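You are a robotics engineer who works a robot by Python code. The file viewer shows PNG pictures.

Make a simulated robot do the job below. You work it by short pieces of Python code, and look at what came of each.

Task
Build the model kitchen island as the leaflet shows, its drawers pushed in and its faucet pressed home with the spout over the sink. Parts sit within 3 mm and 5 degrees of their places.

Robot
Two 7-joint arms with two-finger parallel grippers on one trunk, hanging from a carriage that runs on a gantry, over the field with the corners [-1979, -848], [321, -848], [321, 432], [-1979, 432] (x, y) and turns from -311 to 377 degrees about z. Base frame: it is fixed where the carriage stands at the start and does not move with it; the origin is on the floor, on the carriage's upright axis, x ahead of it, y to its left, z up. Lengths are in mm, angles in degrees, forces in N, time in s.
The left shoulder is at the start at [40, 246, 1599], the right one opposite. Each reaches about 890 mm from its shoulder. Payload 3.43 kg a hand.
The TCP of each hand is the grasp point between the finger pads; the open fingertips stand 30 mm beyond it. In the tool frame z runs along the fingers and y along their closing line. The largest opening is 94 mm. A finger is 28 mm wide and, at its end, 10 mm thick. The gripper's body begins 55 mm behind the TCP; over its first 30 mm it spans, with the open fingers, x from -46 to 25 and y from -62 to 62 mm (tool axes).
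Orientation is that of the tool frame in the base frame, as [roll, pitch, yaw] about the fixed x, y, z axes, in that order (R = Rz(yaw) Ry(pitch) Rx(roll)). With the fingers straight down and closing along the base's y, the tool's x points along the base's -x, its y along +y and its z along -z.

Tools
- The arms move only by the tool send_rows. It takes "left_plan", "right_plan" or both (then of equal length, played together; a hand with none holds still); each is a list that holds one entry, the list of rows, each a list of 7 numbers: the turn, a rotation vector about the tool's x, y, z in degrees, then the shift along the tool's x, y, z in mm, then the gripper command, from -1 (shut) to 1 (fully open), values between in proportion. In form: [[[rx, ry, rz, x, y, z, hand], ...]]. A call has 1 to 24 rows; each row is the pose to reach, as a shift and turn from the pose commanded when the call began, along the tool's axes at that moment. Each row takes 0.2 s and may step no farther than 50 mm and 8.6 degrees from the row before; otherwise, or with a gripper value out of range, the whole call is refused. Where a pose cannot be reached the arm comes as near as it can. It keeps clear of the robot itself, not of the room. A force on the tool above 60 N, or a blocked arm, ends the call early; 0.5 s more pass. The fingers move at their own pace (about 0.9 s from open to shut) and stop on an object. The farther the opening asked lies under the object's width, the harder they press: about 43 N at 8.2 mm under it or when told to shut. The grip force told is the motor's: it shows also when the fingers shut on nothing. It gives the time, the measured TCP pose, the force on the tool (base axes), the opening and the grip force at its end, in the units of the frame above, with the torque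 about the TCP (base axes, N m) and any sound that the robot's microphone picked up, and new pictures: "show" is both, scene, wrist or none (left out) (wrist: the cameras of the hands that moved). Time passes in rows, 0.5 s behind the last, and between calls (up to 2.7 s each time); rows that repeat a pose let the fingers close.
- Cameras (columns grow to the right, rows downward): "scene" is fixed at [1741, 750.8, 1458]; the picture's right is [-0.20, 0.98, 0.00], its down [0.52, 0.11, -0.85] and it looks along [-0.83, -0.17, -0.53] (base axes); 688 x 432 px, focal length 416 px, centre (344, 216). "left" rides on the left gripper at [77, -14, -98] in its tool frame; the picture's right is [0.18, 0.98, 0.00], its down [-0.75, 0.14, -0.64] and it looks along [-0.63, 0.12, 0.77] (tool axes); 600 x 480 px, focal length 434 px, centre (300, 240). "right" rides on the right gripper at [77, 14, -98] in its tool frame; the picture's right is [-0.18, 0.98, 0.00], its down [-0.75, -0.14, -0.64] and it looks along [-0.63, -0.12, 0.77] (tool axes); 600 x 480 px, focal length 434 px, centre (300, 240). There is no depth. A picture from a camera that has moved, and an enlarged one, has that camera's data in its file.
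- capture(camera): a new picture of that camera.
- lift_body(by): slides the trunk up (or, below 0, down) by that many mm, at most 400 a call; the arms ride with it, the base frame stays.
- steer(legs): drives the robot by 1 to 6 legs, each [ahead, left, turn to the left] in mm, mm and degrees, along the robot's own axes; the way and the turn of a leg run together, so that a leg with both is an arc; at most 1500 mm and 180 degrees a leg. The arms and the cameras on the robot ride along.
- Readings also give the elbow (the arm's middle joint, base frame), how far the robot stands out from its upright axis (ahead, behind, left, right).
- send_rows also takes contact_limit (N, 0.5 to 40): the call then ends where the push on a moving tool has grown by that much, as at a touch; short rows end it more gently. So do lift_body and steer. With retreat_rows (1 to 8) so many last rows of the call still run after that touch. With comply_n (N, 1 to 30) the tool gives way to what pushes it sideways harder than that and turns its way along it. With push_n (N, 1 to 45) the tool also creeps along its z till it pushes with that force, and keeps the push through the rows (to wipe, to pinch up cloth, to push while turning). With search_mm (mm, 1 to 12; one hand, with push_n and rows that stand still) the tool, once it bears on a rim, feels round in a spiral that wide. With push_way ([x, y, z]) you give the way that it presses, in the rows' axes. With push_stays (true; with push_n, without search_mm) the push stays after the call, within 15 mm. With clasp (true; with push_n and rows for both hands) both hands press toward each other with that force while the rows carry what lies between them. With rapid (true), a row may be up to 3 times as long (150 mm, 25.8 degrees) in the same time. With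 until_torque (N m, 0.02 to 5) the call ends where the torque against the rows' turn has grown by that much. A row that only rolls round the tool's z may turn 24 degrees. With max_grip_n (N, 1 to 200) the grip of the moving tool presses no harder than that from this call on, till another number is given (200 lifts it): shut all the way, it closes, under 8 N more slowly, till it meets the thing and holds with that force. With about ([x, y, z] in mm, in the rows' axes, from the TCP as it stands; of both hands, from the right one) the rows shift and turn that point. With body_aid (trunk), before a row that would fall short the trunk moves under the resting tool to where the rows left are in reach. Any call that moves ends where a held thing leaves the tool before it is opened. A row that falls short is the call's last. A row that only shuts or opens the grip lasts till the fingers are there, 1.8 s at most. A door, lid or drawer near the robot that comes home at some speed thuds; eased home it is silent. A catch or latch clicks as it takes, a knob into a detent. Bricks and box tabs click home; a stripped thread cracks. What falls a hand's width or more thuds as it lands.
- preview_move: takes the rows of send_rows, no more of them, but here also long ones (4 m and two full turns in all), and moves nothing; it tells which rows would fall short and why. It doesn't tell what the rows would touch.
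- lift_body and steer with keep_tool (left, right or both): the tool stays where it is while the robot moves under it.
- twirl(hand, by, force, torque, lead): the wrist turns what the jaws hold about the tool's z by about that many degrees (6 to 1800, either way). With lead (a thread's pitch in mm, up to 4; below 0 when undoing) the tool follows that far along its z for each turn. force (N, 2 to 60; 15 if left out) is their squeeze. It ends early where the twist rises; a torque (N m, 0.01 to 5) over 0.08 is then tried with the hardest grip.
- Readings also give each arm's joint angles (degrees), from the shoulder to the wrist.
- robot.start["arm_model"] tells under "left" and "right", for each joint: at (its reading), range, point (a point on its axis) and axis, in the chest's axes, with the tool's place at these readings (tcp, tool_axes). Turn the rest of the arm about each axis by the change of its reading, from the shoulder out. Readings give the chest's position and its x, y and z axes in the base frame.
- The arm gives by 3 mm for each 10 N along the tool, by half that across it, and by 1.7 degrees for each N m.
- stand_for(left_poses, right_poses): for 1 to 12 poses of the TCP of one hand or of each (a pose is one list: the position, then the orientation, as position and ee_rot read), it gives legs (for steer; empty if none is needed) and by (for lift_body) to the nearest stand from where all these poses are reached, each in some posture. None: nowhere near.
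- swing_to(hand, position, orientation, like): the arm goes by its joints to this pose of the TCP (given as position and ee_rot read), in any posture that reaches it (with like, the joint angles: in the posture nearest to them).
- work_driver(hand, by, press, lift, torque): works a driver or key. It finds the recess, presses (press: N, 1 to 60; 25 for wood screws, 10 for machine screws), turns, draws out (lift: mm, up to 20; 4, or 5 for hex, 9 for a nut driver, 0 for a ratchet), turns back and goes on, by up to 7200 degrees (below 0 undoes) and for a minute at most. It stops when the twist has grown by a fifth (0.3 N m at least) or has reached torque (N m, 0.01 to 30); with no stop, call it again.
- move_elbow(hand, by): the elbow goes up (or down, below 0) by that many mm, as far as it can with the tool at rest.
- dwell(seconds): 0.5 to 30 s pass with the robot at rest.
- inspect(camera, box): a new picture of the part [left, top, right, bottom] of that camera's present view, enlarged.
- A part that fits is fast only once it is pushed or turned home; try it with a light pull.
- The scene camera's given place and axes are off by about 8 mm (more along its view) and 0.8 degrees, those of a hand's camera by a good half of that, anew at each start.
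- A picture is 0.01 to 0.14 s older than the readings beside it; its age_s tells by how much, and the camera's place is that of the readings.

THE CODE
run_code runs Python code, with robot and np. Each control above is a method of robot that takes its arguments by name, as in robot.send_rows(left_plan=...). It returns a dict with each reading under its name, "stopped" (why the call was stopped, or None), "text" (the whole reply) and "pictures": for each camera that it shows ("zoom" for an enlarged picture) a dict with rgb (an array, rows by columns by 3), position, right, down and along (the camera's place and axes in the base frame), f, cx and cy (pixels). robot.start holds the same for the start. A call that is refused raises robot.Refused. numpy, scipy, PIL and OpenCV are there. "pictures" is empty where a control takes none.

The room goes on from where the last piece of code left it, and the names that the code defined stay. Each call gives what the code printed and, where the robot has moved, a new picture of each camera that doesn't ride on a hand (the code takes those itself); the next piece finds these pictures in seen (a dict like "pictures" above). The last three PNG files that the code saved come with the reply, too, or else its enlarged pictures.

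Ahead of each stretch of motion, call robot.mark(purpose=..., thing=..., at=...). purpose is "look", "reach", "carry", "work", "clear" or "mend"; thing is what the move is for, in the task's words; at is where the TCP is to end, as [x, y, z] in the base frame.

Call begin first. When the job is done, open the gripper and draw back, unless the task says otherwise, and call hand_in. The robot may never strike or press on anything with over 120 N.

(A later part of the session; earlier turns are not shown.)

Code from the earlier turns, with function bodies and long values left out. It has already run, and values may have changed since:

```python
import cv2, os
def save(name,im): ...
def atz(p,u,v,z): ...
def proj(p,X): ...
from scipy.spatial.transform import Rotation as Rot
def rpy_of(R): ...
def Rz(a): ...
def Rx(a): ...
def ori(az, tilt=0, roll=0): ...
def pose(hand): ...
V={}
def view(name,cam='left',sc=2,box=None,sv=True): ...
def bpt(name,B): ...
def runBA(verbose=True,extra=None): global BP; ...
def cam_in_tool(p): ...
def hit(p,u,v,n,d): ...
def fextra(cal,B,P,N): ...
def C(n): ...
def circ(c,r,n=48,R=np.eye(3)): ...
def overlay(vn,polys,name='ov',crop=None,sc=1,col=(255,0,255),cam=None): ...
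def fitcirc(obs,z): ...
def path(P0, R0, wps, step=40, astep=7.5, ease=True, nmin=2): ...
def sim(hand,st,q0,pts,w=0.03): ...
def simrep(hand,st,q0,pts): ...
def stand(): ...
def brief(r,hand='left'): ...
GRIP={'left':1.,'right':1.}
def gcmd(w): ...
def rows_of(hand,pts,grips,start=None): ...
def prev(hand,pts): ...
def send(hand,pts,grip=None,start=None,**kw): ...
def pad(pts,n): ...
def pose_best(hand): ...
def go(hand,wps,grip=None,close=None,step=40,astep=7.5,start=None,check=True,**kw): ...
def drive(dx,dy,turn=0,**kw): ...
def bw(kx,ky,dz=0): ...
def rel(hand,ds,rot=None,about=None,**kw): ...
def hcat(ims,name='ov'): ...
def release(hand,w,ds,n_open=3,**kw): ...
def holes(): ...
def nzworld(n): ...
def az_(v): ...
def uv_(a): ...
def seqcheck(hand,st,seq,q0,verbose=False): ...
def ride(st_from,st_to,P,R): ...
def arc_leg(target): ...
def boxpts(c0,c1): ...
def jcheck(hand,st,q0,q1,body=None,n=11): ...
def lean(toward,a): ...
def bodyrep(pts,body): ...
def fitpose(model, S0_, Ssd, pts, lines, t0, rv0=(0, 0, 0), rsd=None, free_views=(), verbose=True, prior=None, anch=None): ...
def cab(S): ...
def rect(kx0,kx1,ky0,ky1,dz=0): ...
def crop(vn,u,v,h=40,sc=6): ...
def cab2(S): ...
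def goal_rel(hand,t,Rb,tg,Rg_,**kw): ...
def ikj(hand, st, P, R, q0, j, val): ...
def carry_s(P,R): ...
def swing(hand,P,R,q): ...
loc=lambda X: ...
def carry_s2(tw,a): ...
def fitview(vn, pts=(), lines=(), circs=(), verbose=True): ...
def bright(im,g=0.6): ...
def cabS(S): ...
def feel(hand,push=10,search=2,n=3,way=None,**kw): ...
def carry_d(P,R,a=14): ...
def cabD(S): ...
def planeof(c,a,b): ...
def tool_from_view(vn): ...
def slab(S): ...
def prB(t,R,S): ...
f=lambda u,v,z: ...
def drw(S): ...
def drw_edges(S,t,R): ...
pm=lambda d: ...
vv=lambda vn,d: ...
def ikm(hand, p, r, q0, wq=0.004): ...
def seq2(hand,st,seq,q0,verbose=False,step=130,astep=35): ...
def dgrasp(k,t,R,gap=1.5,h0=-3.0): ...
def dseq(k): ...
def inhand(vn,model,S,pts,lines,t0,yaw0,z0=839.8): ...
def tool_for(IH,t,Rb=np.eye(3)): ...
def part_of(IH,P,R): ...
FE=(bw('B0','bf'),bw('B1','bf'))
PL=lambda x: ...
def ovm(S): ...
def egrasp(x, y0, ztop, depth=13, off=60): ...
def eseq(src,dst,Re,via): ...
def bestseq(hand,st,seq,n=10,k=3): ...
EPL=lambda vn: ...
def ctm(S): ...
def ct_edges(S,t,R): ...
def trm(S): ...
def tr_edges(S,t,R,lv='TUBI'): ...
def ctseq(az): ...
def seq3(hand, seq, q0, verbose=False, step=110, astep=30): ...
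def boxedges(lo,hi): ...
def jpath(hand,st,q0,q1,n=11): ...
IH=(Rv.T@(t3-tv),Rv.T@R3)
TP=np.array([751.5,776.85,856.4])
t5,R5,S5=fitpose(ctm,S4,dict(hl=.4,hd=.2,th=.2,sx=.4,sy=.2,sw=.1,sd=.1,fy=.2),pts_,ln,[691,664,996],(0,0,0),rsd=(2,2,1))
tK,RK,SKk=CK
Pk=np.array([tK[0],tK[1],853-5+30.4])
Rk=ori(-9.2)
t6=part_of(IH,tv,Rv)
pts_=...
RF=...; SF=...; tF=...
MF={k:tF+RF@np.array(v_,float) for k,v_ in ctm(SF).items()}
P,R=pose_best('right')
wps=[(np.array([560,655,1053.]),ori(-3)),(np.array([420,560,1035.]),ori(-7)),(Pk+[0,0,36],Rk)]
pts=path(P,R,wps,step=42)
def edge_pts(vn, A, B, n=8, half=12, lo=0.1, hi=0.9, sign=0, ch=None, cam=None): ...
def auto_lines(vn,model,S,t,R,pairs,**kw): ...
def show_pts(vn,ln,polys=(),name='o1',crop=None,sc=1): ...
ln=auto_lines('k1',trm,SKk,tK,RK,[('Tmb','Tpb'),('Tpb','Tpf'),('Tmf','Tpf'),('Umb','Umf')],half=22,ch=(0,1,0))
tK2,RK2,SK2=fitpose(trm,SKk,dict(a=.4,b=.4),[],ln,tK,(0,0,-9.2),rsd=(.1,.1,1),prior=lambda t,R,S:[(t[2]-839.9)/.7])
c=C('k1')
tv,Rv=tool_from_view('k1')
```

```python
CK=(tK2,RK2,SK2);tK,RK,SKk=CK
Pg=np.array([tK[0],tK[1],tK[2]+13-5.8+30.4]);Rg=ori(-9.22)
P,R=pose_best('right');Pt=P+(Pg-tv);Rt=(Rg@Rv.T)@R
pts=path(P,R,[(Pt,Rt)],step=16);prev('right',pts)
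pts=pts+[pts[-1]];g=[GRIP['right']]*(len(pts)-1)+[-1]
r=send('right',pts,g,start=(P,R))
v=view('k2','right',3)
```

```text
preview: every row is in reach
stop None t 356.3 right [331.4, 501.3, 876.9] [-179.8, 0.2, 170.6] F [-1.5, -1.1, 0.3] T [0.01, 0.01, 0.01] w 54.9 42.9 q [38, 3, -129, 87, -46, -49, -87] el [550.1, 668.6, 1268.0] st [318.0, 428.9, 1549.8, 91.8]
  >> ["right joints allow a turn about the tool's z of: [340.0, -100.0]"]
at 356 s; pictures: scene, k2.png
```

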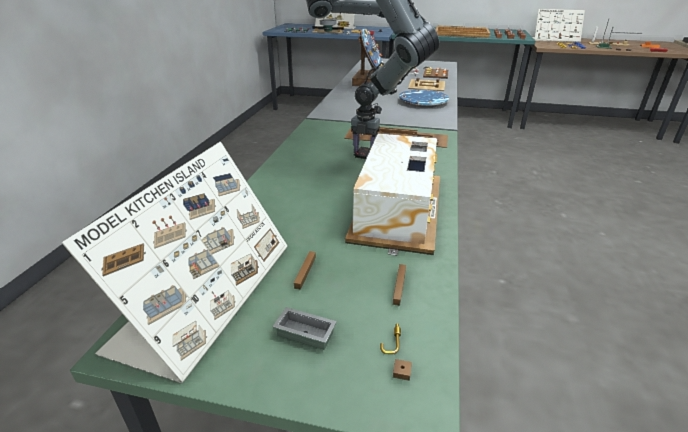

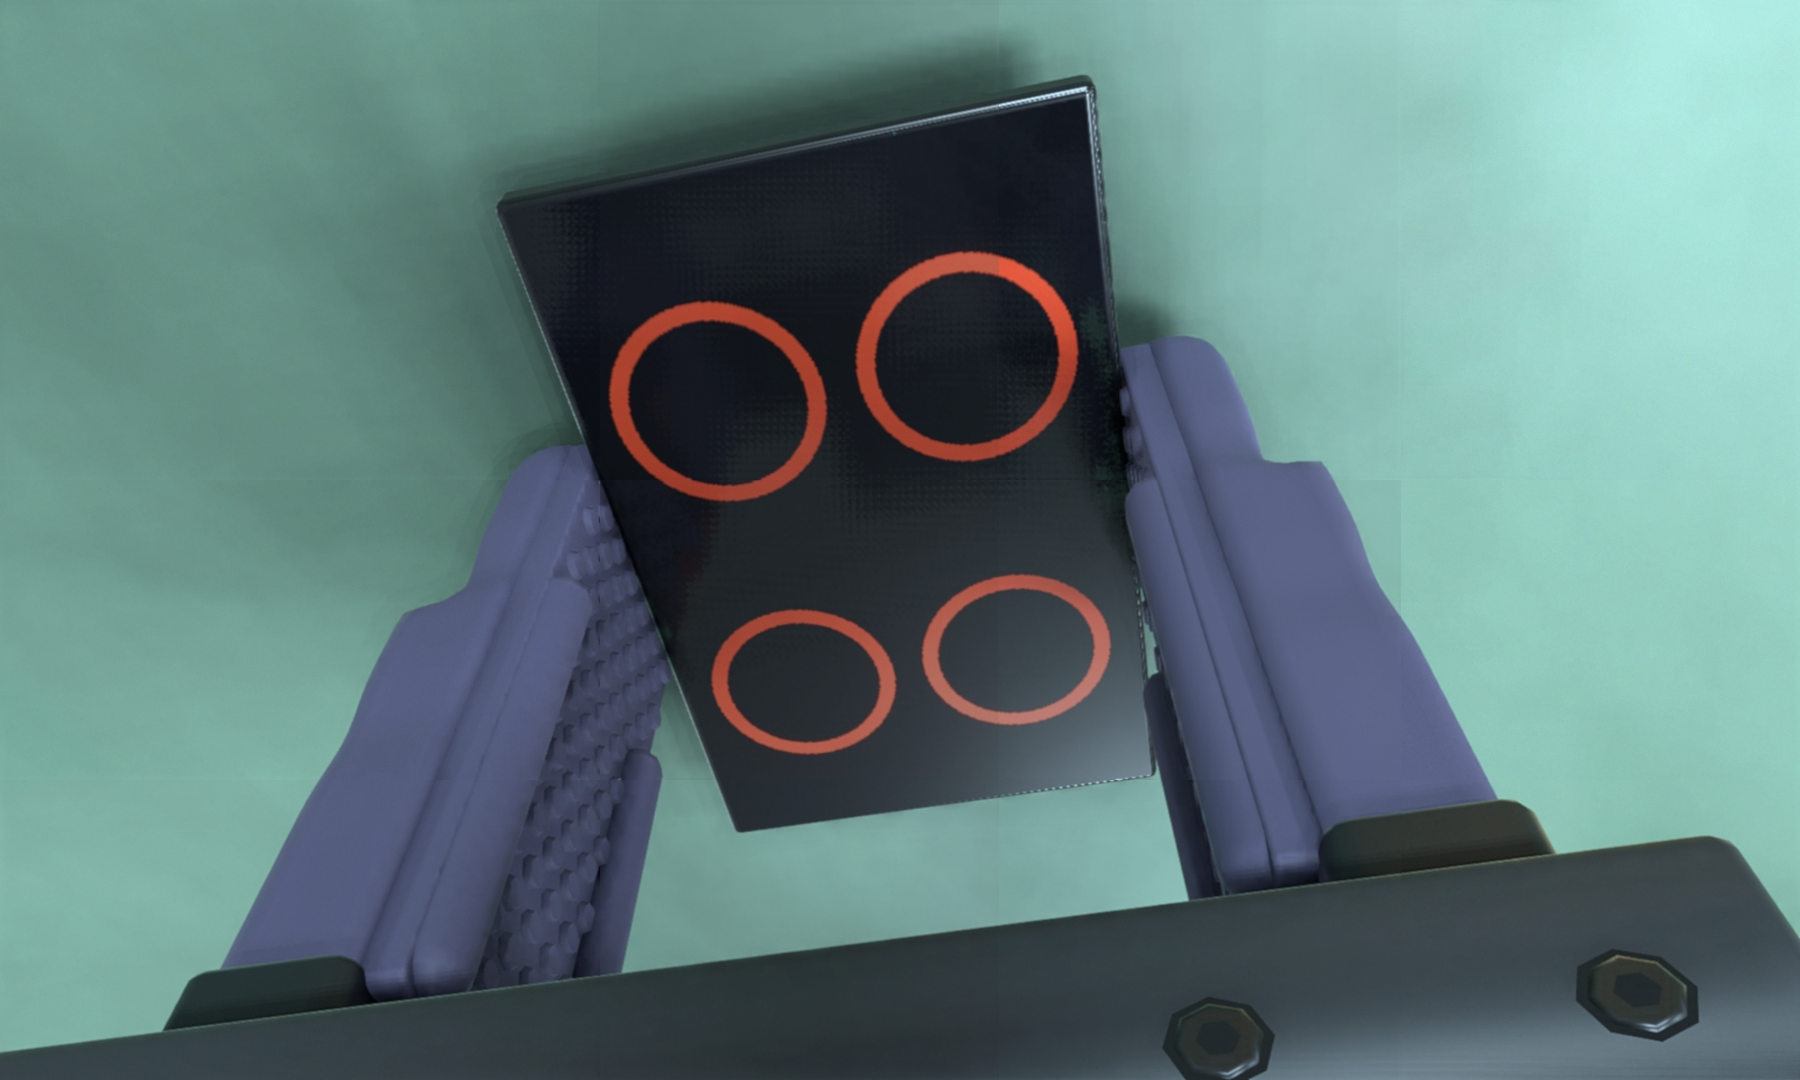

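```python
IH=inhand('k2',trm,SKk,[('Tmb',495,208),('Tmf',1097,89),('Umf',1091,74),('Tpb',737,833),('Tpf',1156,776),('Umb',504,193)],[],tK,-9.2,z0=839.9)
print(IH[0].round(2),rpy_of(IH[1]).round(2))
hc=(MF['Cmb']+MF['Cpf'])/2;print(hc)
Pe,Re=tool_for(IH,[hc[0],hc[1],991.8-10+3.5],Rz(0));Pt=Pe+[0,0,6.5+15]
robot.mark(purpose='carry',thing='cooktop',at=[float(x) for x in Pe])
P,R=pose_best('right')
wps=[(P+[4,4,50],R),(np.array([395,560,1035.]),ori(-7)),(np.array([490,645,1064.]),ori(-2)),(Pt+[-18,-13,16],Re),(Pt,Re)]
pts=path(P,R,wps,step=38);print(len(pts));prev('right',pts)
body=np.array([IH[0]+IH[1]@np.array([a*42,b*38,c]) for a in(-1,1) for b in(-1,1) for c in (0,13)])
bodyrep(pts+[pts[-1]],body)
r=send('right',pts,-1,start=(P,R))
v=view('k3','right',3)
v=view('s_h','scene',6,[370,110,450,180])
```

```text
rms 1.6 [('k2Tmf', np.float64(-3.3)), ('k2Umf', np.float64(2.5)), ('k2Umb', np.float64(2.7))]
t [331.64 501.44 840.59] +- [0.11 0.09 0.19] rv [ 0.03  0.   -9.47] +- [0.21 0.16 0.09] {} {}
[ 0.58  0.15 36.51] [-179.86   -0.28 -179.9 ]
[577.84525374 707.34514185 991.58806599]
13
  preview: every row is in reach
    [332. 502. 896.] [284. 458. 859.] [380. 546. 872.]
    [347. 516. 967.] [299. 472. 931.] [394. 560. 944.]
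    [ 383.  549. 1025.] [336. 506. 988.] [ 429.  592. 1001.]
    [ 433.  596. 1053.] [ 388.  554. 1016.] [ 478.  637. 1030.]
    [ 489.  644. 1064.] [ 445.  605. 1027.] [ 532.  684. 1041.]
    [ 551.  688. 1061.] [ 508.  649. 1024.] [ 593.  726. 1037.]
    [ 578.  707. 1043.] [ 536.  669. 1007.] [ 620.  745. 1020.]
stop None t 359.5 right [580.8, 707.9, 1042.4] [-179.7, 0.0, 179.9] F [0.4, -0.3, -1.1] T [-0.02, 0.0, 0.03] w 54.9 43.1 q [70, 56, -120, 120, -52, -31, -122] el [824.1, 678.1, 1462.8] st [319.1, 429.3, 1550.0, 91.8]
  >> ["right joints allow a turn about the tool's z of: [300.0, -50.0]"]
at 359 s; pictures: scene, k3.png, s_h.png
```

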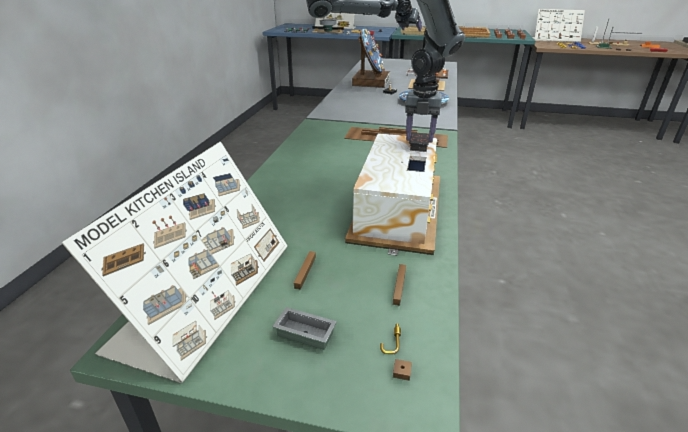

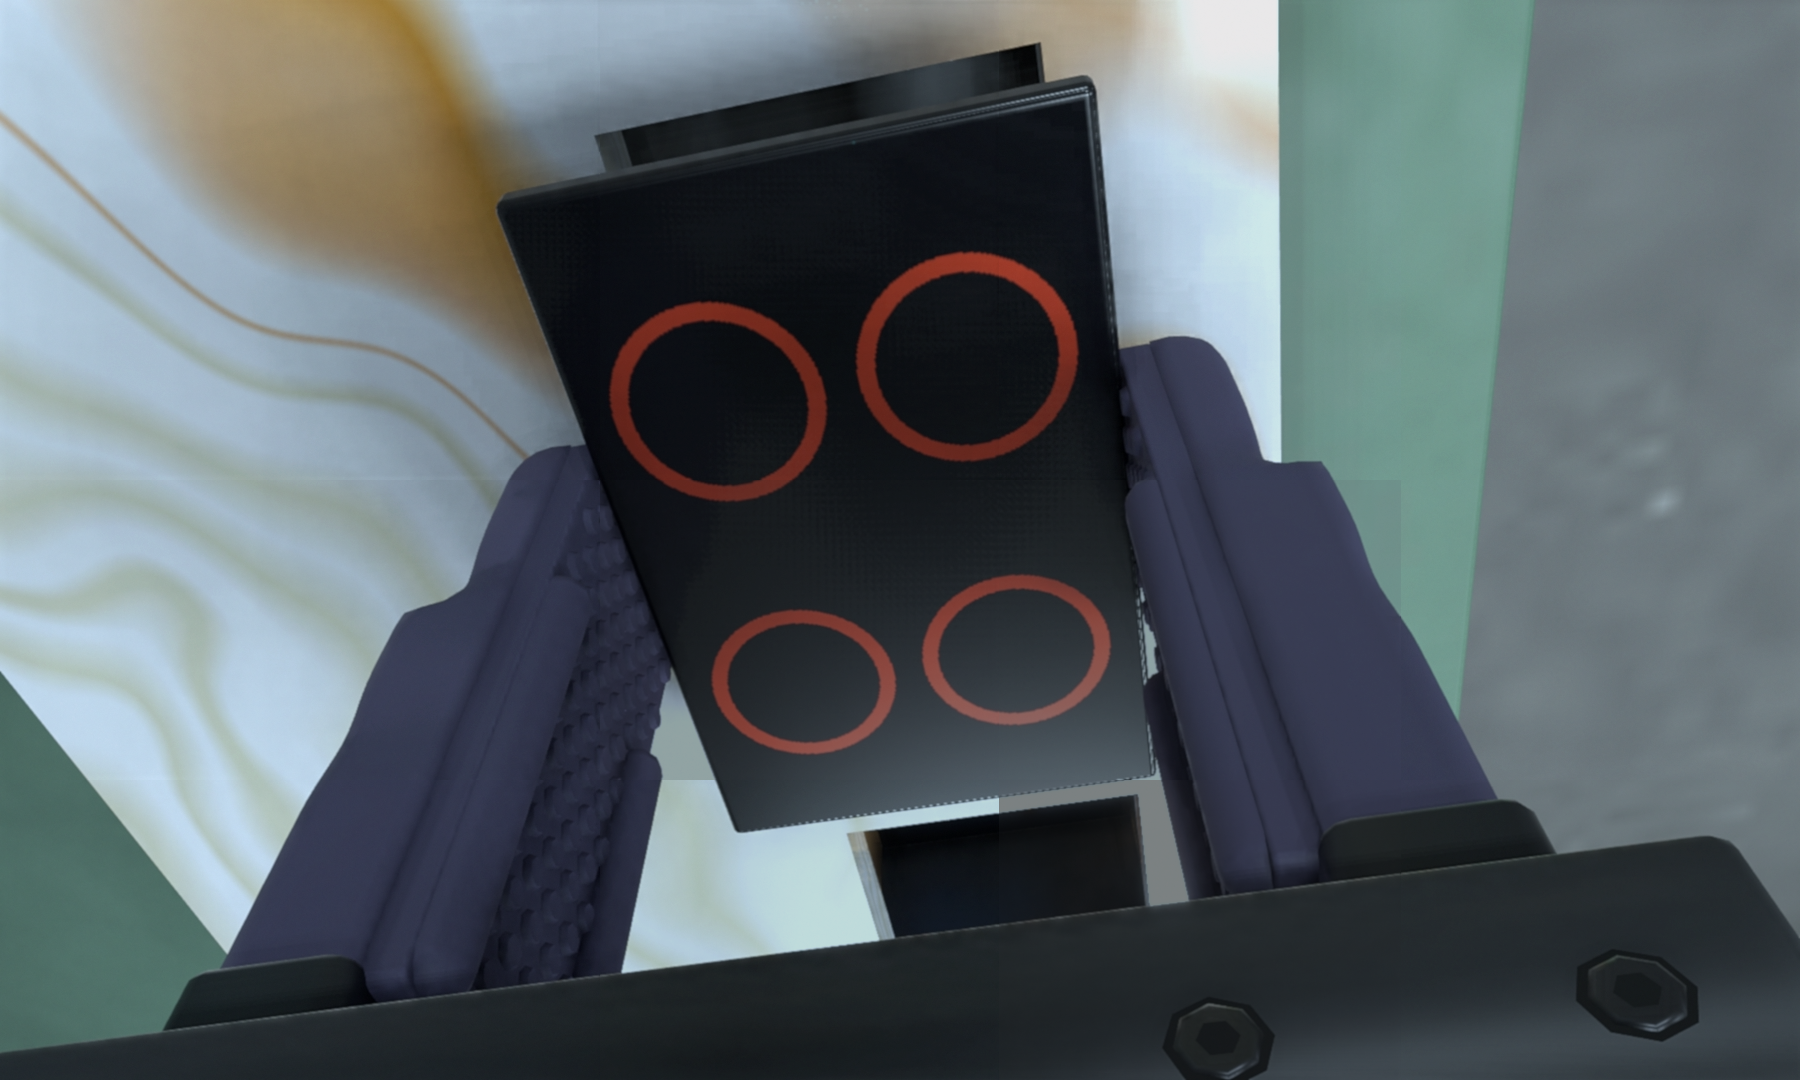

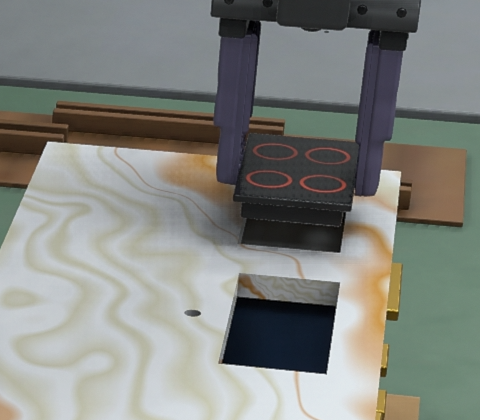

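```python
pts_=vv('k3',dict(Cmb=(595,135),Cmf=(1041,42),Smb=(847,834),Smf=(1138,795)))
ln=[('k3','Tmf','Tpf',1279,0),('k3','Tmf','Tpf',1281,460),('k3','Tmb','Tpb',0,671),('k3','Tmb','Tpb',228,953),('k3','Cmf','Cpf',1044,80),('k3','Cmb','Cpb',606,171),('k3','Smb','Spb',879,938),('k3','Smf','Spf',1149,905),('k3','smb','spb',896,937)]
tq,Rq,Sq=fitpose(ctm,SF,dict(hd=.15,sx=.3,sy=.15,sw=.15,sd=.1,cx=.4,cy=.3,cw=.3,cd=.3),pts_,ln,tF,(0,0,0),rsd=(.25,.25,1),prior=lambda t,R,S:[(t[2]-991.7)/1.0])
tv,Rv=tool_from_view('k3');tk,Rk_=part_of(IH,tv,Rv)
hq=tq+Rq@np.array([Sq['cx'],Sq['cy'],0]);print('hole',hq.round(2),'part',tk.round(2),rpy_of(Rk_).round(2),'tool',tv.round(1))
overlay('k3',ct_edges(Sq,tq,Rq)+tr_edges(SKk,tk,Rk_),'o1')
overlay('s_h',ct_edges(SF,tF,RF)+tr_edges(SKk,tk+(tF-tq),Rk_),'o2',sc=2)
```

```text
rms 0.4 []
t [691.01 665.4  991.3 ] +- [0.4  0.19 0.37] rv [ 0.03  0.05 -0.06] +- [0.17 0.19 0.1 ] {'hd': 91.9, 'sx': 9.95, 'sy': 46.08, 'sw': 50.31, 'sd': 23.41, 'cx': -113.17, 'cy': 42.98, 'cw': 37.33, 'cd': 24.45} {}
hole [577.88 708.49 991.43] part [ 579.96  708.15 1005.55] [-0.03  0.26 -0.11] tool [ 580.5  708.1 1042.1]
at 359 s; pictures: o1.png, o2.png
```

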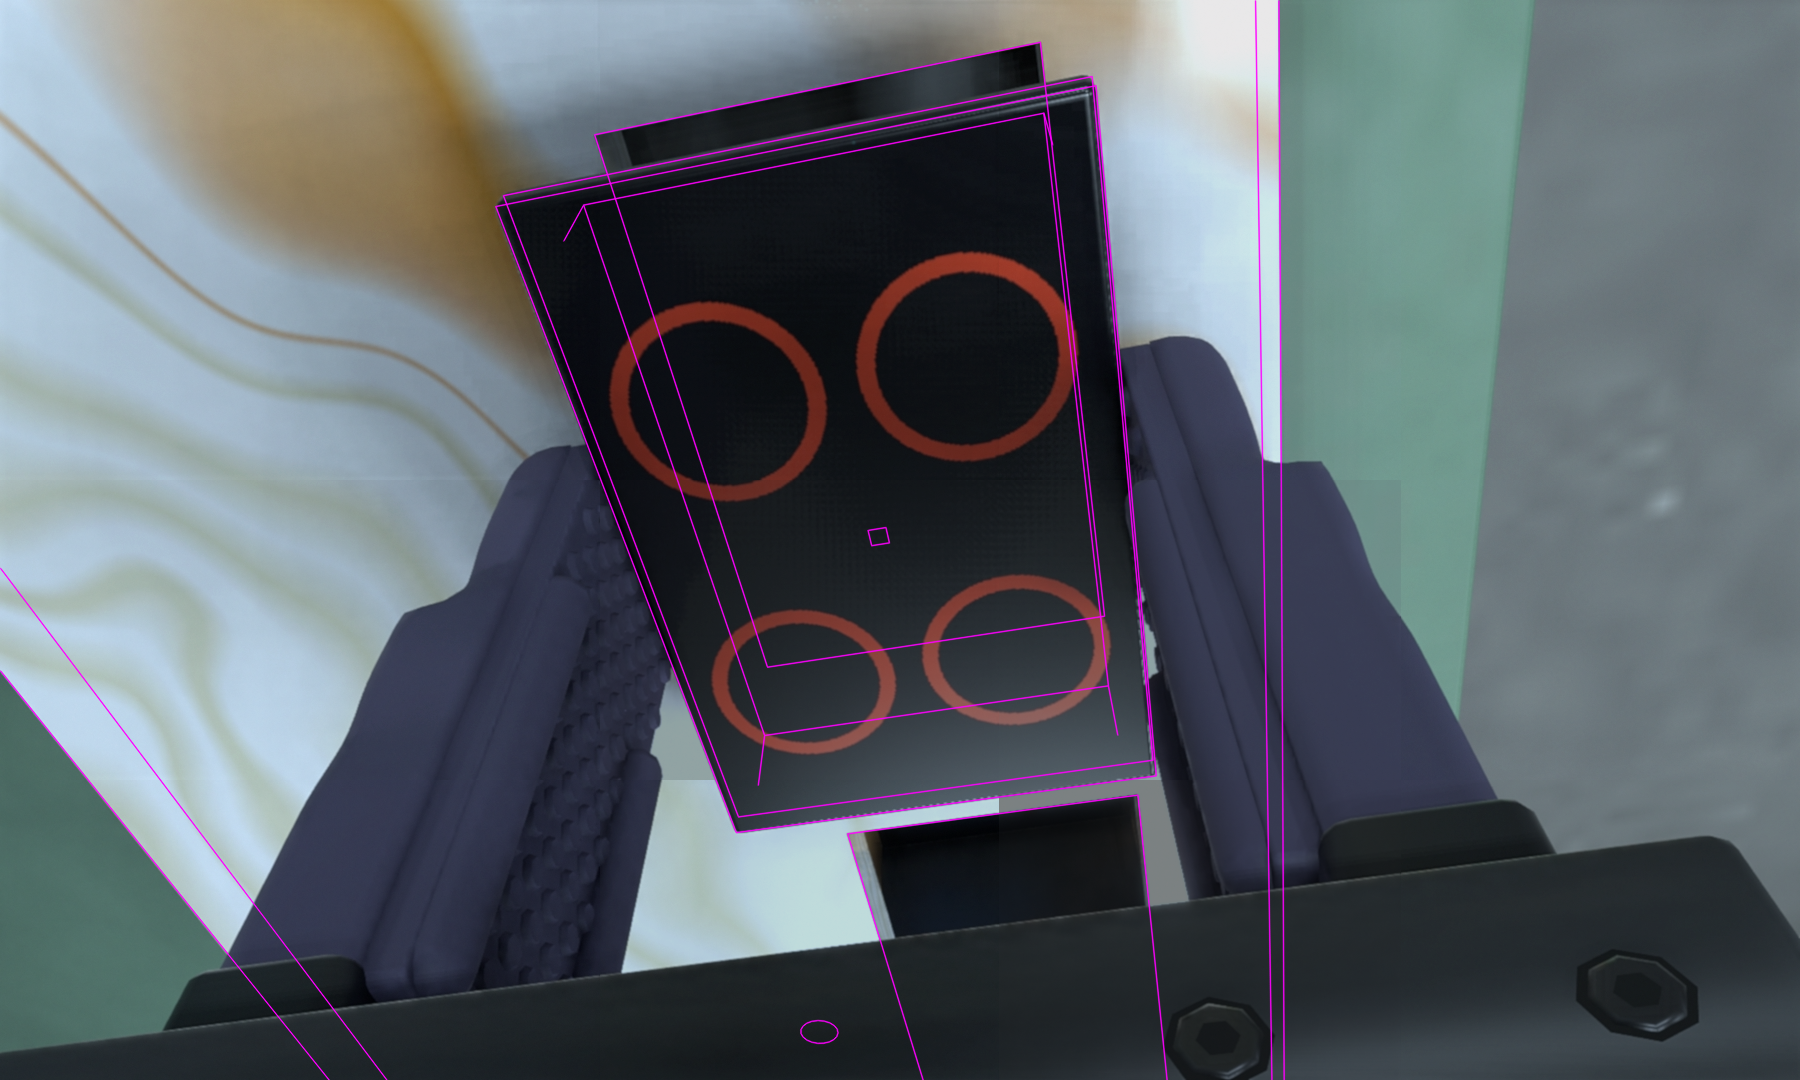

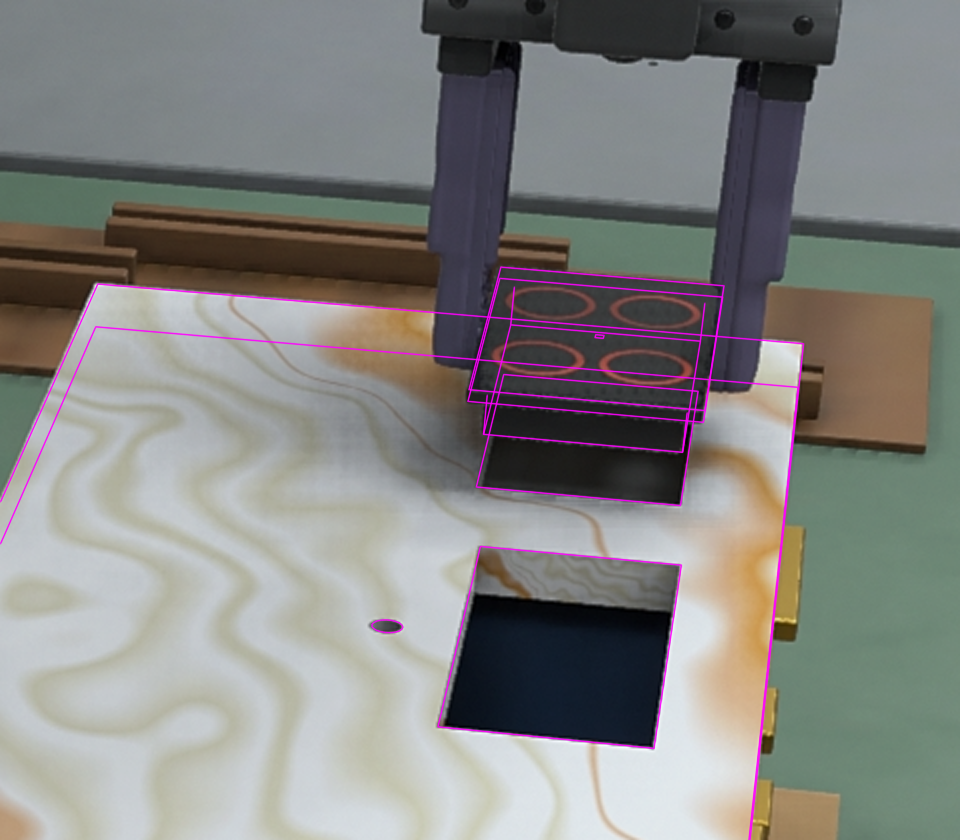

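```python
r=goal_rel('right',tk,Rk_,hq+[0,0,3.5],Rq,step=8,check=False)
v=view('k4','right',3,sv=False)
v=view('s_i','scene',6,[370,110,450,180],sv=False)
def ct_in(vn,pairs,S=None,**kw):
    S=S or SF;t,R=tF,RF
    for half in (16,6):
        ln=auto_lines(vn,ctm,S,t,R,pairs,half=half,**kw)
        t,R,_=fitpose(ctm,S,{},[],ln,t,(0,0,0),rsd=(.25,.25,1),prior=lambda t,R,S:[(t[2]-991.5)/1.0],verbose=(half==6))
    return t,R,ln
overlay('k4',ct_edges(Sq,tq,Rq),'o1')
```

```text
rot [ 0.05 -0.21  0.05] shift [ -2.08   0.33 -10.63]
stop None t 360.3 right [575.7, 705.9, 1033.1] [-179.9, 0.6, -180.0] F [-0.2, 1.0, -0.5] T [-0.01, 0.01, -0.03] w 54.9 43.0 q [69, 54, -120, 119, -52, -32, -122] el [817.5, 682.7, 1457.4] st [319.1, 429.3, 1550.0, 91.8]
  >> ["right joints allow a turn about the tool's z of: [300.0, -60.0]"]
at 360 s; pictures: scene, o1.png
```

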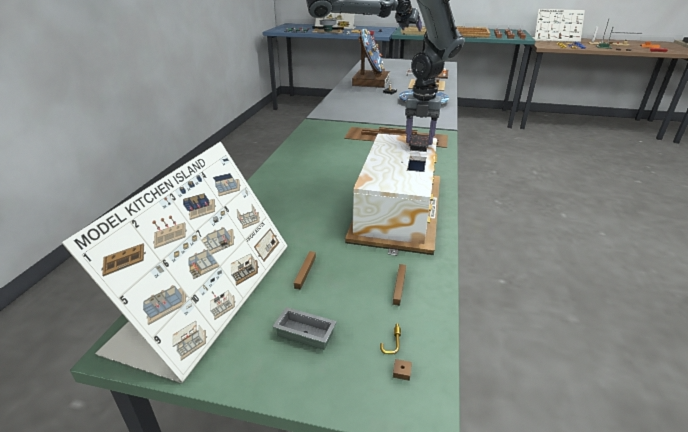

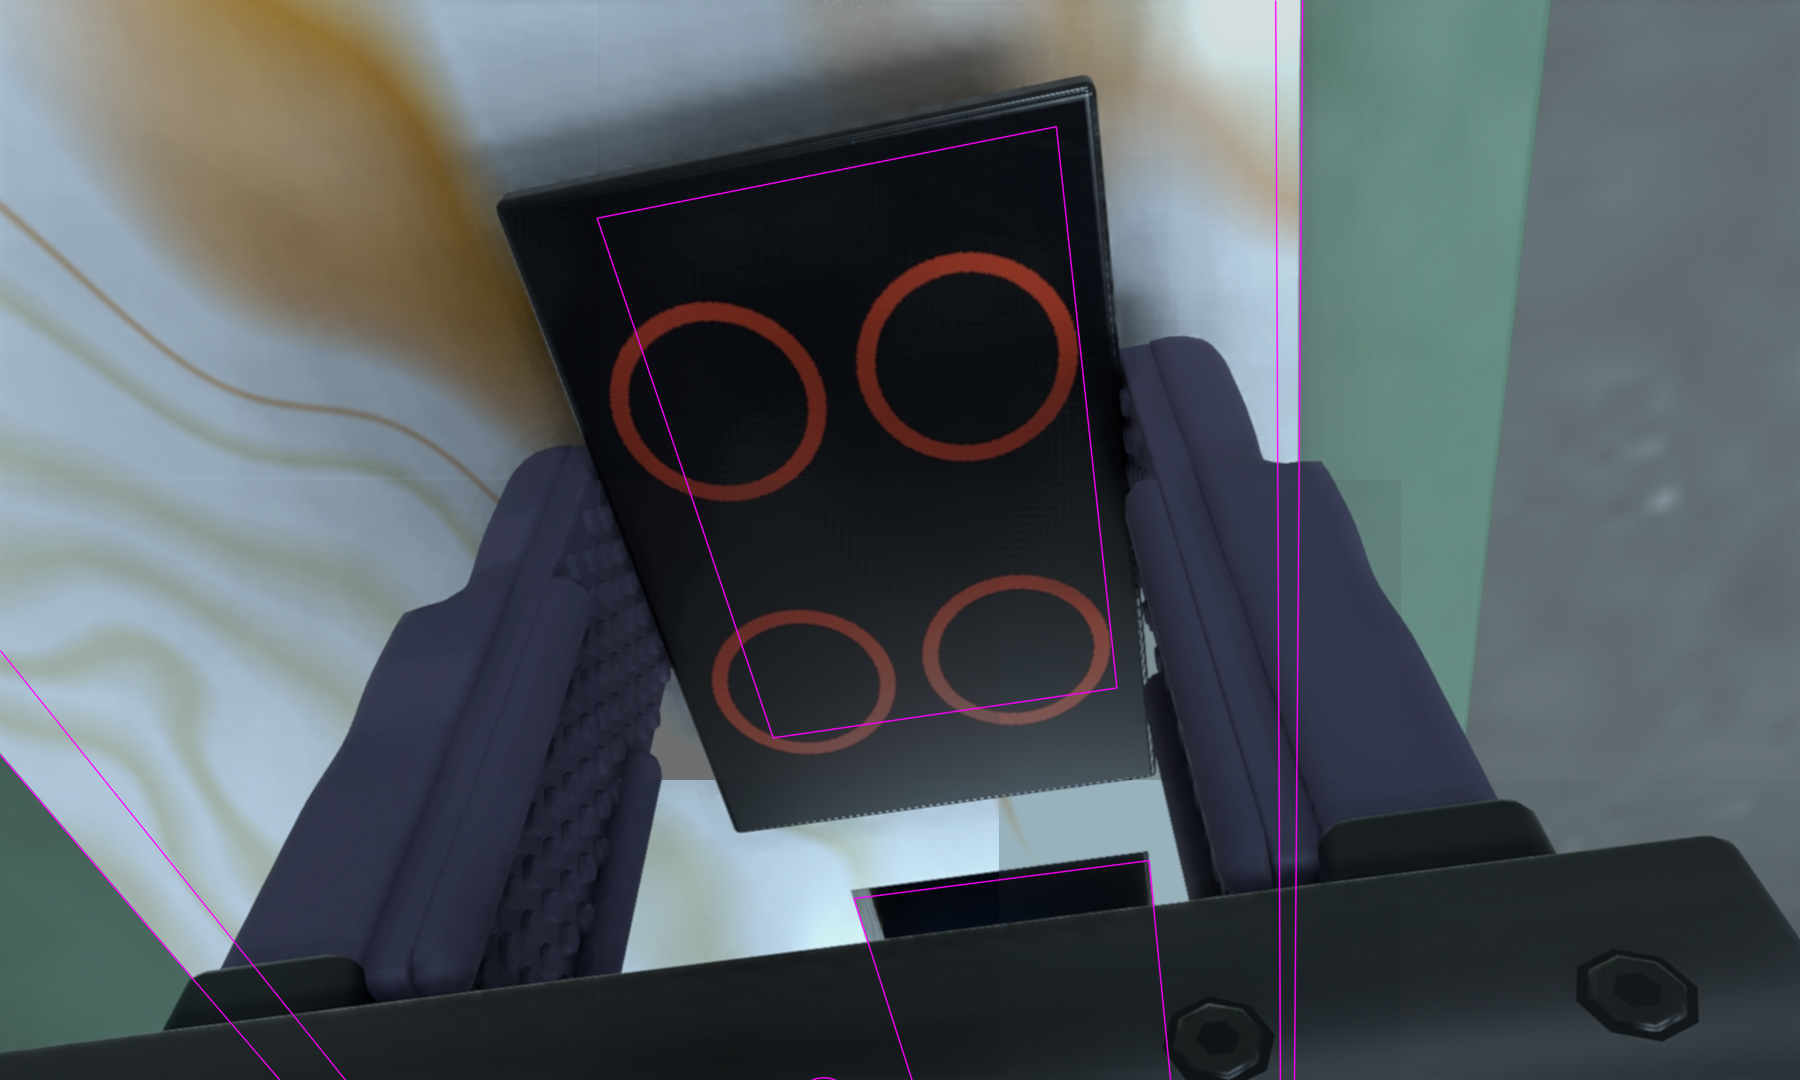

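```python
from scipy.ndimage import gaussian_filter
def ridge(vn,guess,us):
    im=V[vn]['rgb'].astype(float);g=im[...,0]-im[...,2];g=gaussian_filter(g,2)-gaussian_filter(g,9);G=np.array(guess,float);o=[]
    for u in us:
        v0=int(np.interp(u,G[:,0],G[:,1]));col=g[v0-22:v0+23,u];i=np.argmax(col[1:-1])+1;d=(col[i-1]-col[i+1])/(2*(col[i-1]-2*col[i]+col[i+1]))
        o.append((u+.5,v0-22+i+d+.5))
    return np.array(o)
r3=ridge('k3',[(0,115),(100,205),(200,300),(300,338),(400,358),(500,432),(520,452)],range(6,515,12))
r4=ridge('k4',[(0,205),(100,295),(200,375),(300,406),(400,423),(490,492)],range(20,480,30))
c3_=C('k3');VEIN=np.array([Rq.T@(hit(c3_,u,w,Rq[:,2],Rq[:,2]@tq)-tq) for u,w in r3]);print(VEIN[::6].round(1))
def ctm2(S):
    M=ctm(S);M.update({'v%d'%i:p for i,p in enumerate(VEIN)});return M
t_,R_=tq,Rq
for it in range(3):
    uv=proj(C('k4'),t_+VEIN@R_.T);mid=(uv[1:]+uv[:-1])/2
    ln=[]
    for u,w in r4:
        i=np.argmin(np.linalg.norm(mid-[u,w],axis=1));ln.append(('k4','v%d'%i,'v%d'%(i+1),u,w))
    ln+=auto_lines('k4',ctm,Sq,t_,R_,[('Tmf','Tpf',dict(lo=.1,hi=.26,n=4)),('Tmb','Tpb',dict(lo=.3,hi=.5,n=4))],half=10,ch=(1,0,0))
    t_,R_,_=fitpose(ctm2,Sq,{},vv('k4',dict(Smb=(851,891),Smf=(1148,851))),ln,t_,(0,0,0),rsd=(.25,.25,1),prior=lambda t,R,S:[(t[2]-991.5)/1.2],verbose=it==2)
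tv,Rv=tool_from_view('k4');tk,Rk_=part_of(IH,tv,Rv);h4=t_+R_@np.array([Sq['cx'],Sq['cy'],0]);print('hole',h4.round(2),'part',tk.round(2),rpy_of(Rk_).round(2),'tool',tv.round(1))
show_pts('k4',ln,ct_edges(Sq,t_,R_)+[t_+VEIN@R_.T])
overlay('s_i',ct_edges(SF,tF,RF)+tr_edges(SKk,tk+(tF-t_),Rk_),'o2',sc=2)
```

```text
[[-163.7  -43.9    0. ]
 [-156.   -40.3    0. ]
 [-147.5  -36.6    0. ]
 [-139.8  -31.8    0. ]
 [-135.2  -24.9    0. ]
 [-132.4  -16.9    0. ]
 [-126.9  -10.     0. ]
 [-117.    -4.6    0. ]]
rms 1.1 [('k4TmfTpf', np.float64(3.8)), ('k4TmbTpb', np.float64(-4.0))]
t [689.44 665.32 990.81] +- [0.17 0.19 0.28] rv [ 0.03  0.1  -0.02] +- [0.13 0.12 0.09] {} {}
hole [576.28 708.33 991.04] part [574.16 708.   996.05] [ 0.11 -0.2  -0.09] tool [ 574.4  707.9 1032.6]
at 360 s; pictures: o1.png, o2.png
```

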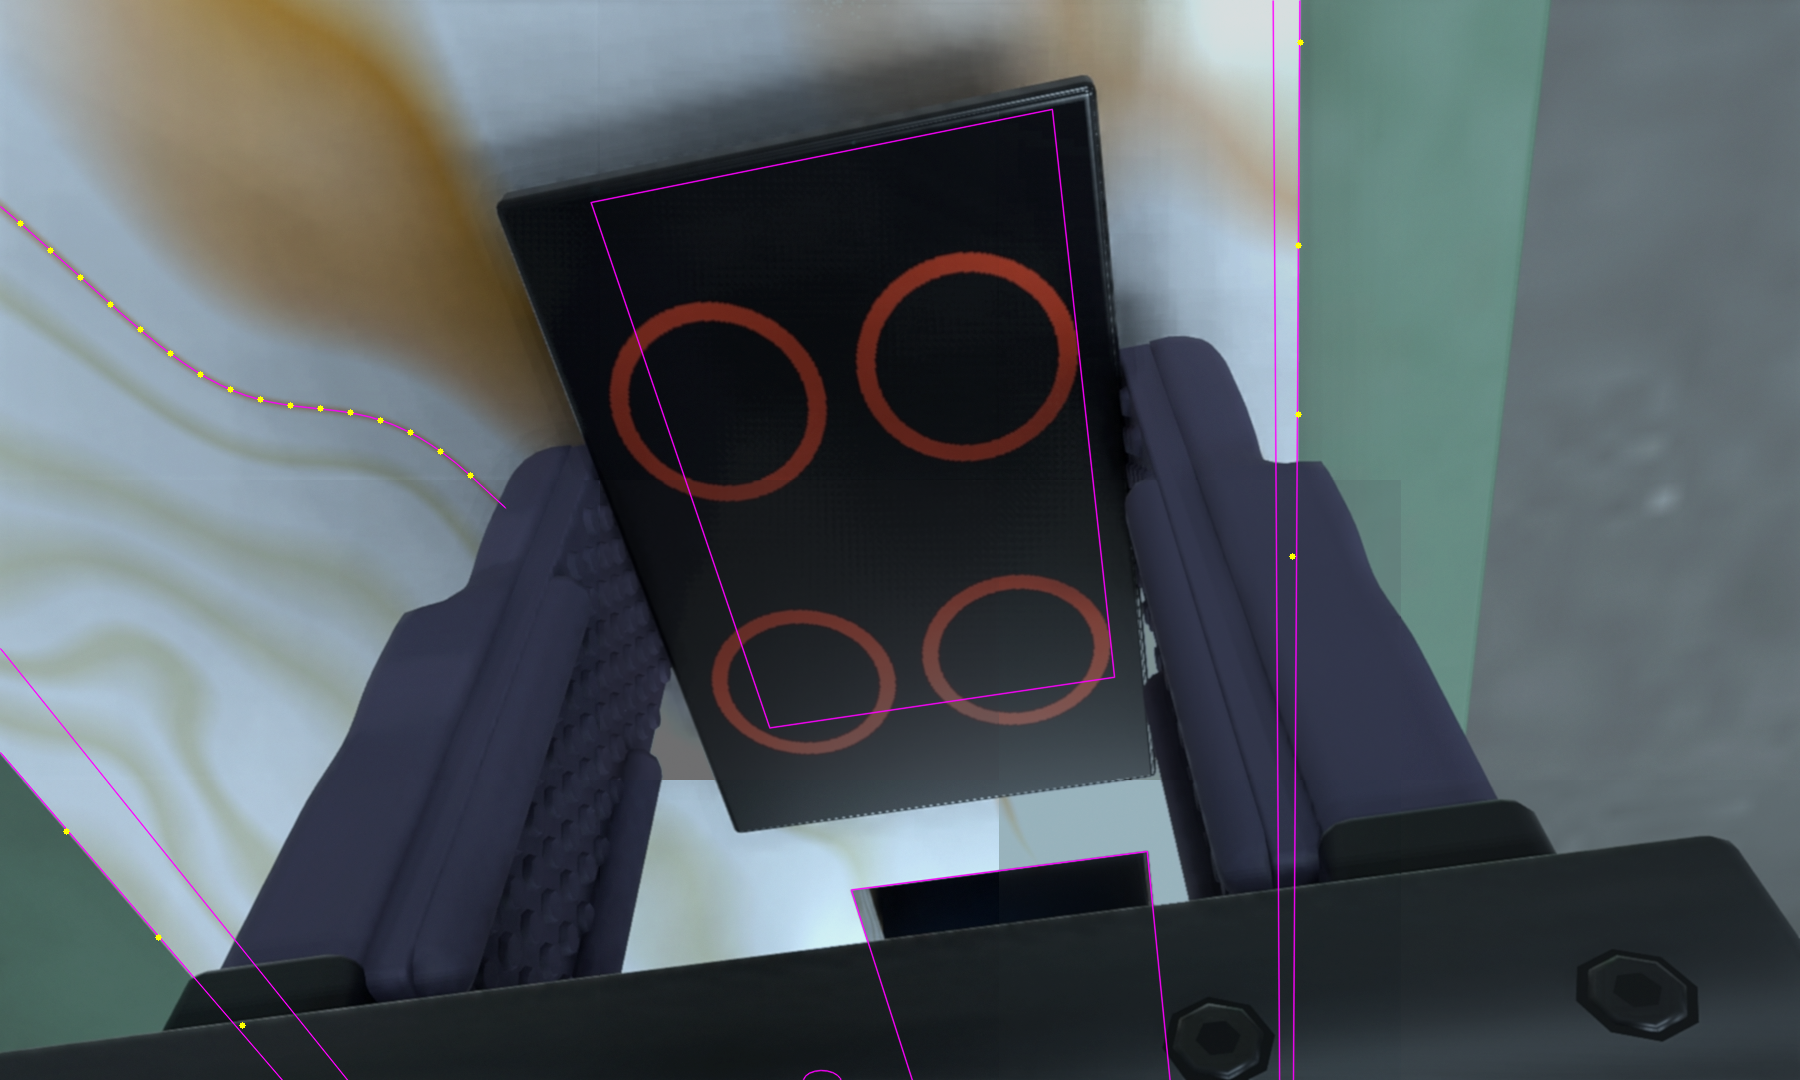

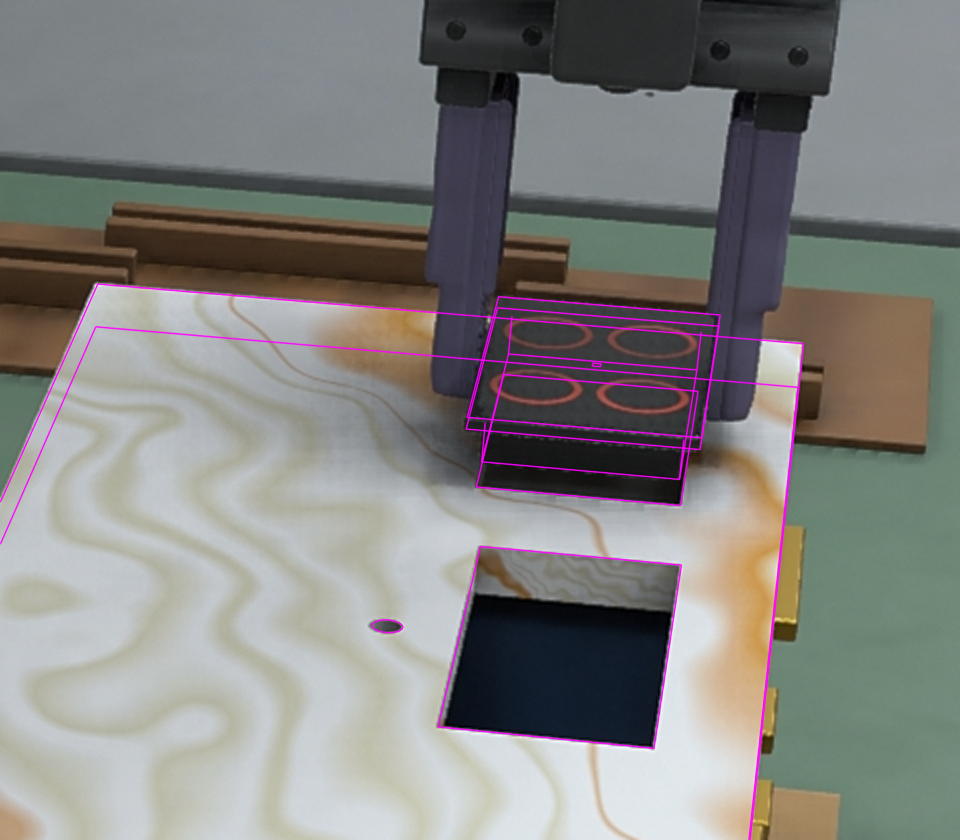

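```python
P,R=pose_best('right')
Q=Rot.from_rotvec([0,0.15,0.05],degrees=True).as_matrix();d=np.array([2.1,0.3,0])
pts=[(P+d+[0,0,z],Q@R) for z in (-1.2,-2.6,-4.5,-7.5,-10.4)]
r=send('right',pts,-1,start=(P,R),contact_limit=3.5)
v=view('k5','right',3)
v=view('s_j','scene',6,[370,110,450,180],sv=False);overlay('s_j',[],'o2',sc=2)
```

```text
stop None t 361.7 right [577.5, 707.8, 1023.3] [-179.8, 0.6, -180.0] F [-0.2, 0.9, 0.0] T [-0.02, 0.01, 0.02] w 54.9 43.3 q [68, 54, -120, 117, -50, -32, -123] el [815.3, 683.8, 1454.5] st [319.1, 429.3, 1550.0, 91.8]
  >> ["right joints allow a turn about the tool's z of: [300.0, -50.0]"]
at 362 s; pictures: scene, k5.png, o2.png
```

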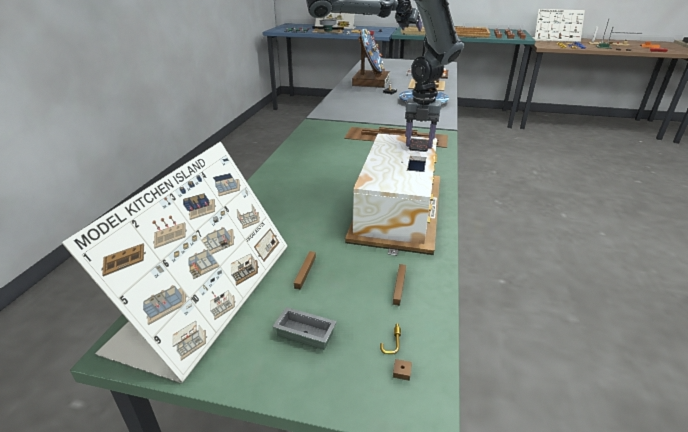

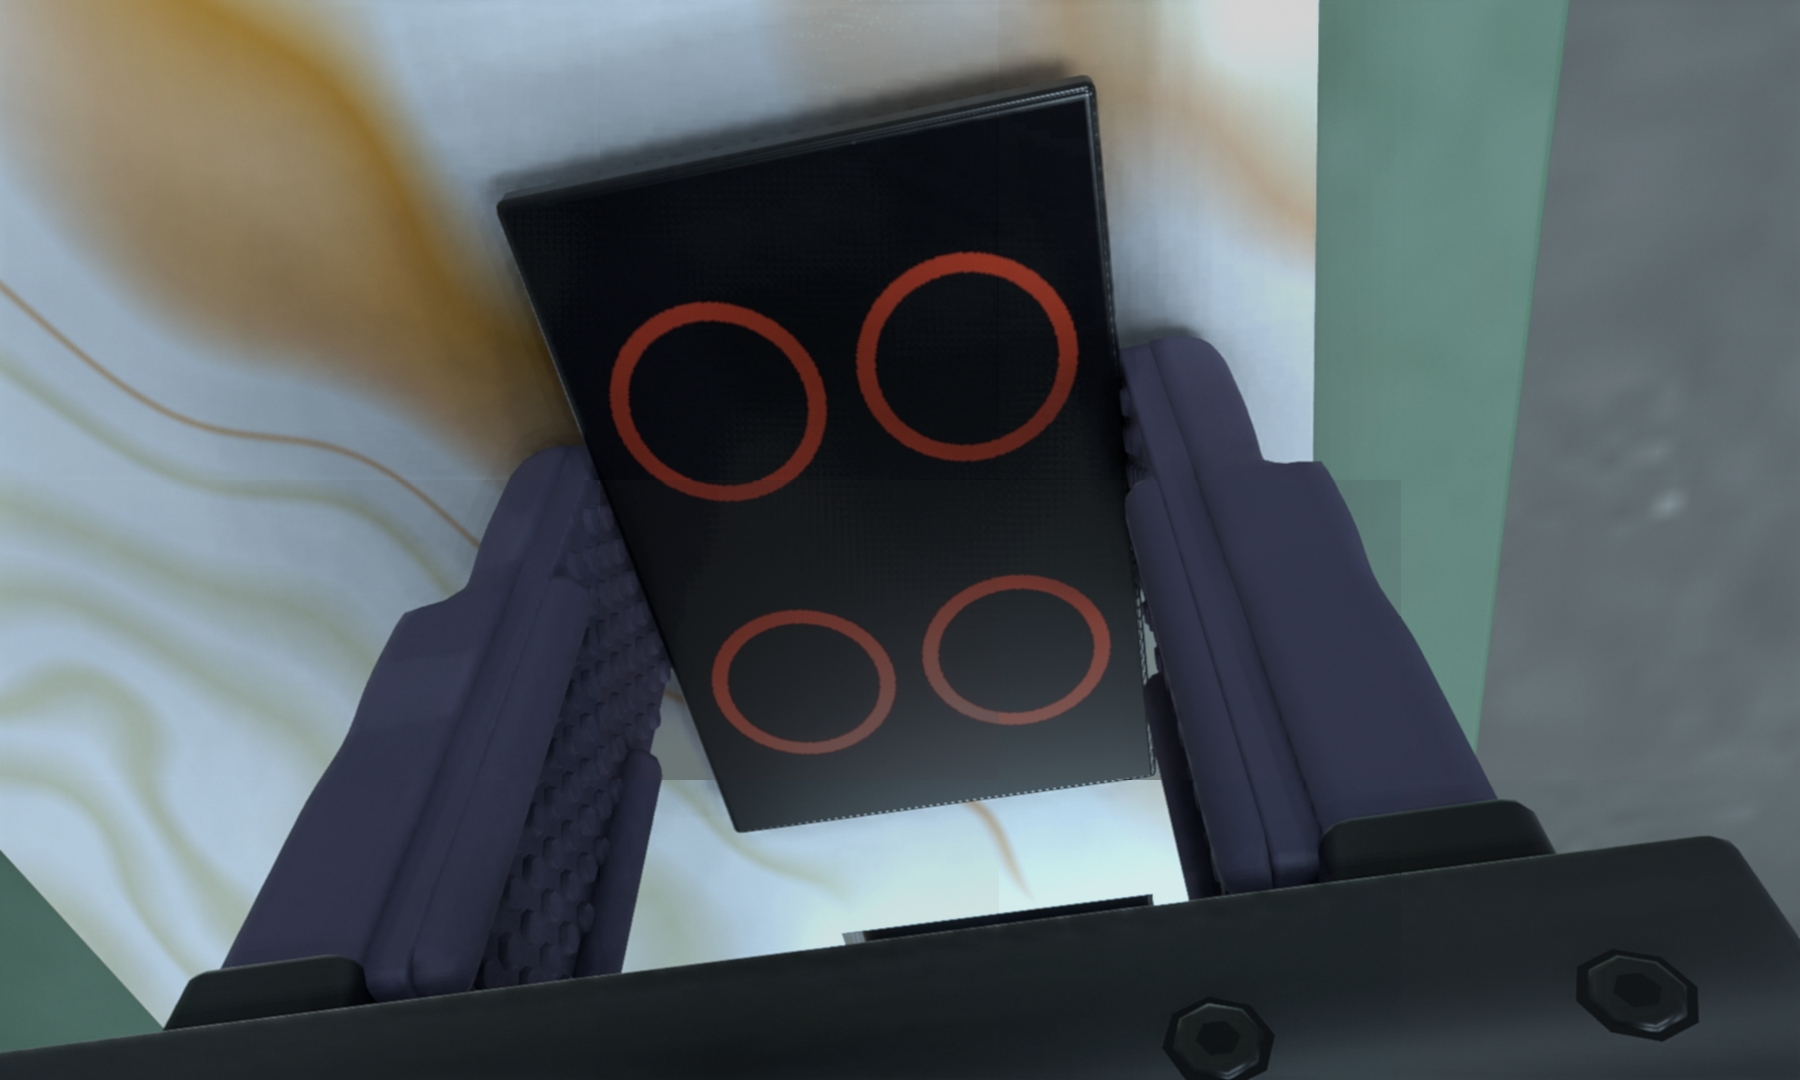

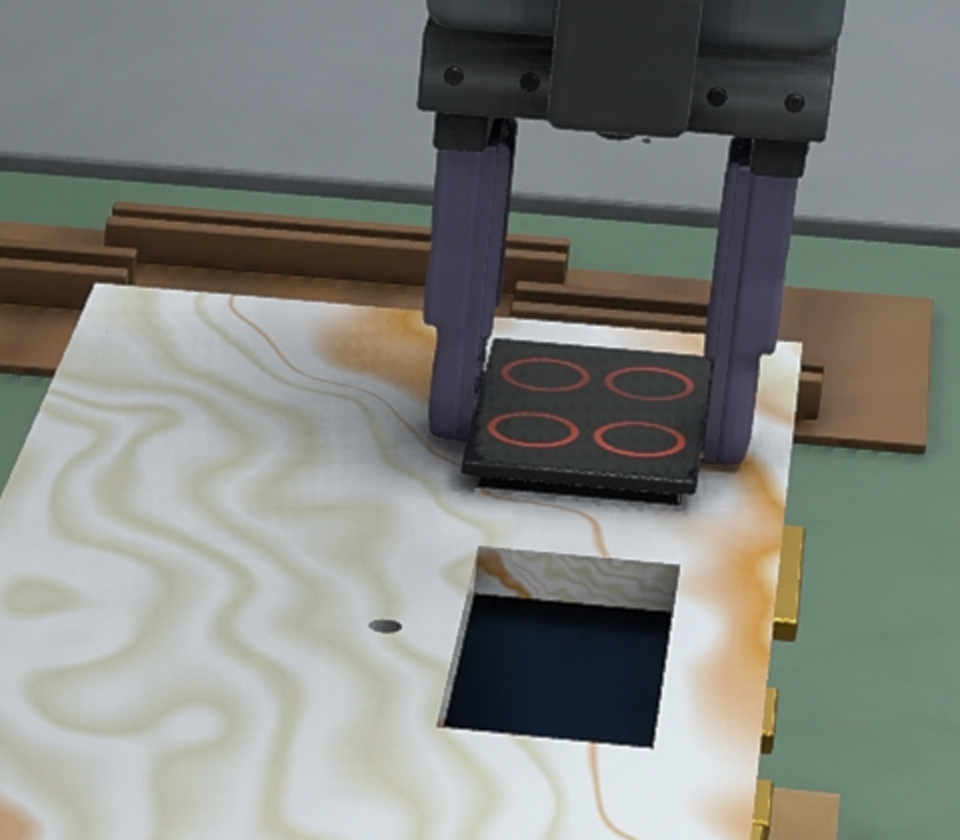

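```python
P,R=pose('right')
robot.mark(purpose='clear',thing='cooktop',at=[float(P[0]),float(P[1]),float(P[2]+40)])
r=release('right',66,[[0,0,40]],step=25)
v=view('k6','right',3)
v=view('s_k','scene',6,[330,110,470,270],sv=False);overlay('s_k',ct_edges(SF,tF,RF)+tr_edges(SKk,np.array([hc[0],hc[1],981.7]),np.eye(3)),'o2',sc=2,crop=(240,100,700,420))
```

```text
stop None t 363.4 right [577.7, 706.5, 1062.1] [-179.9, 0.6, -180.0] F [-0.4, -0.7, 0.8] T [0.01, -0.02, -0.02] w 65.8 0.0 q [73, 57, -120, 123, -55, -31, -119] el [826.6, 678.8, 1475.4] st [319.4, 428.7, 1552.5, 91.8]
  >> ["right joints allow a turn about the tool's z of: [290.0, -60.0]"]
at 363 s; pictures: scene, k6.png, o2.png
```

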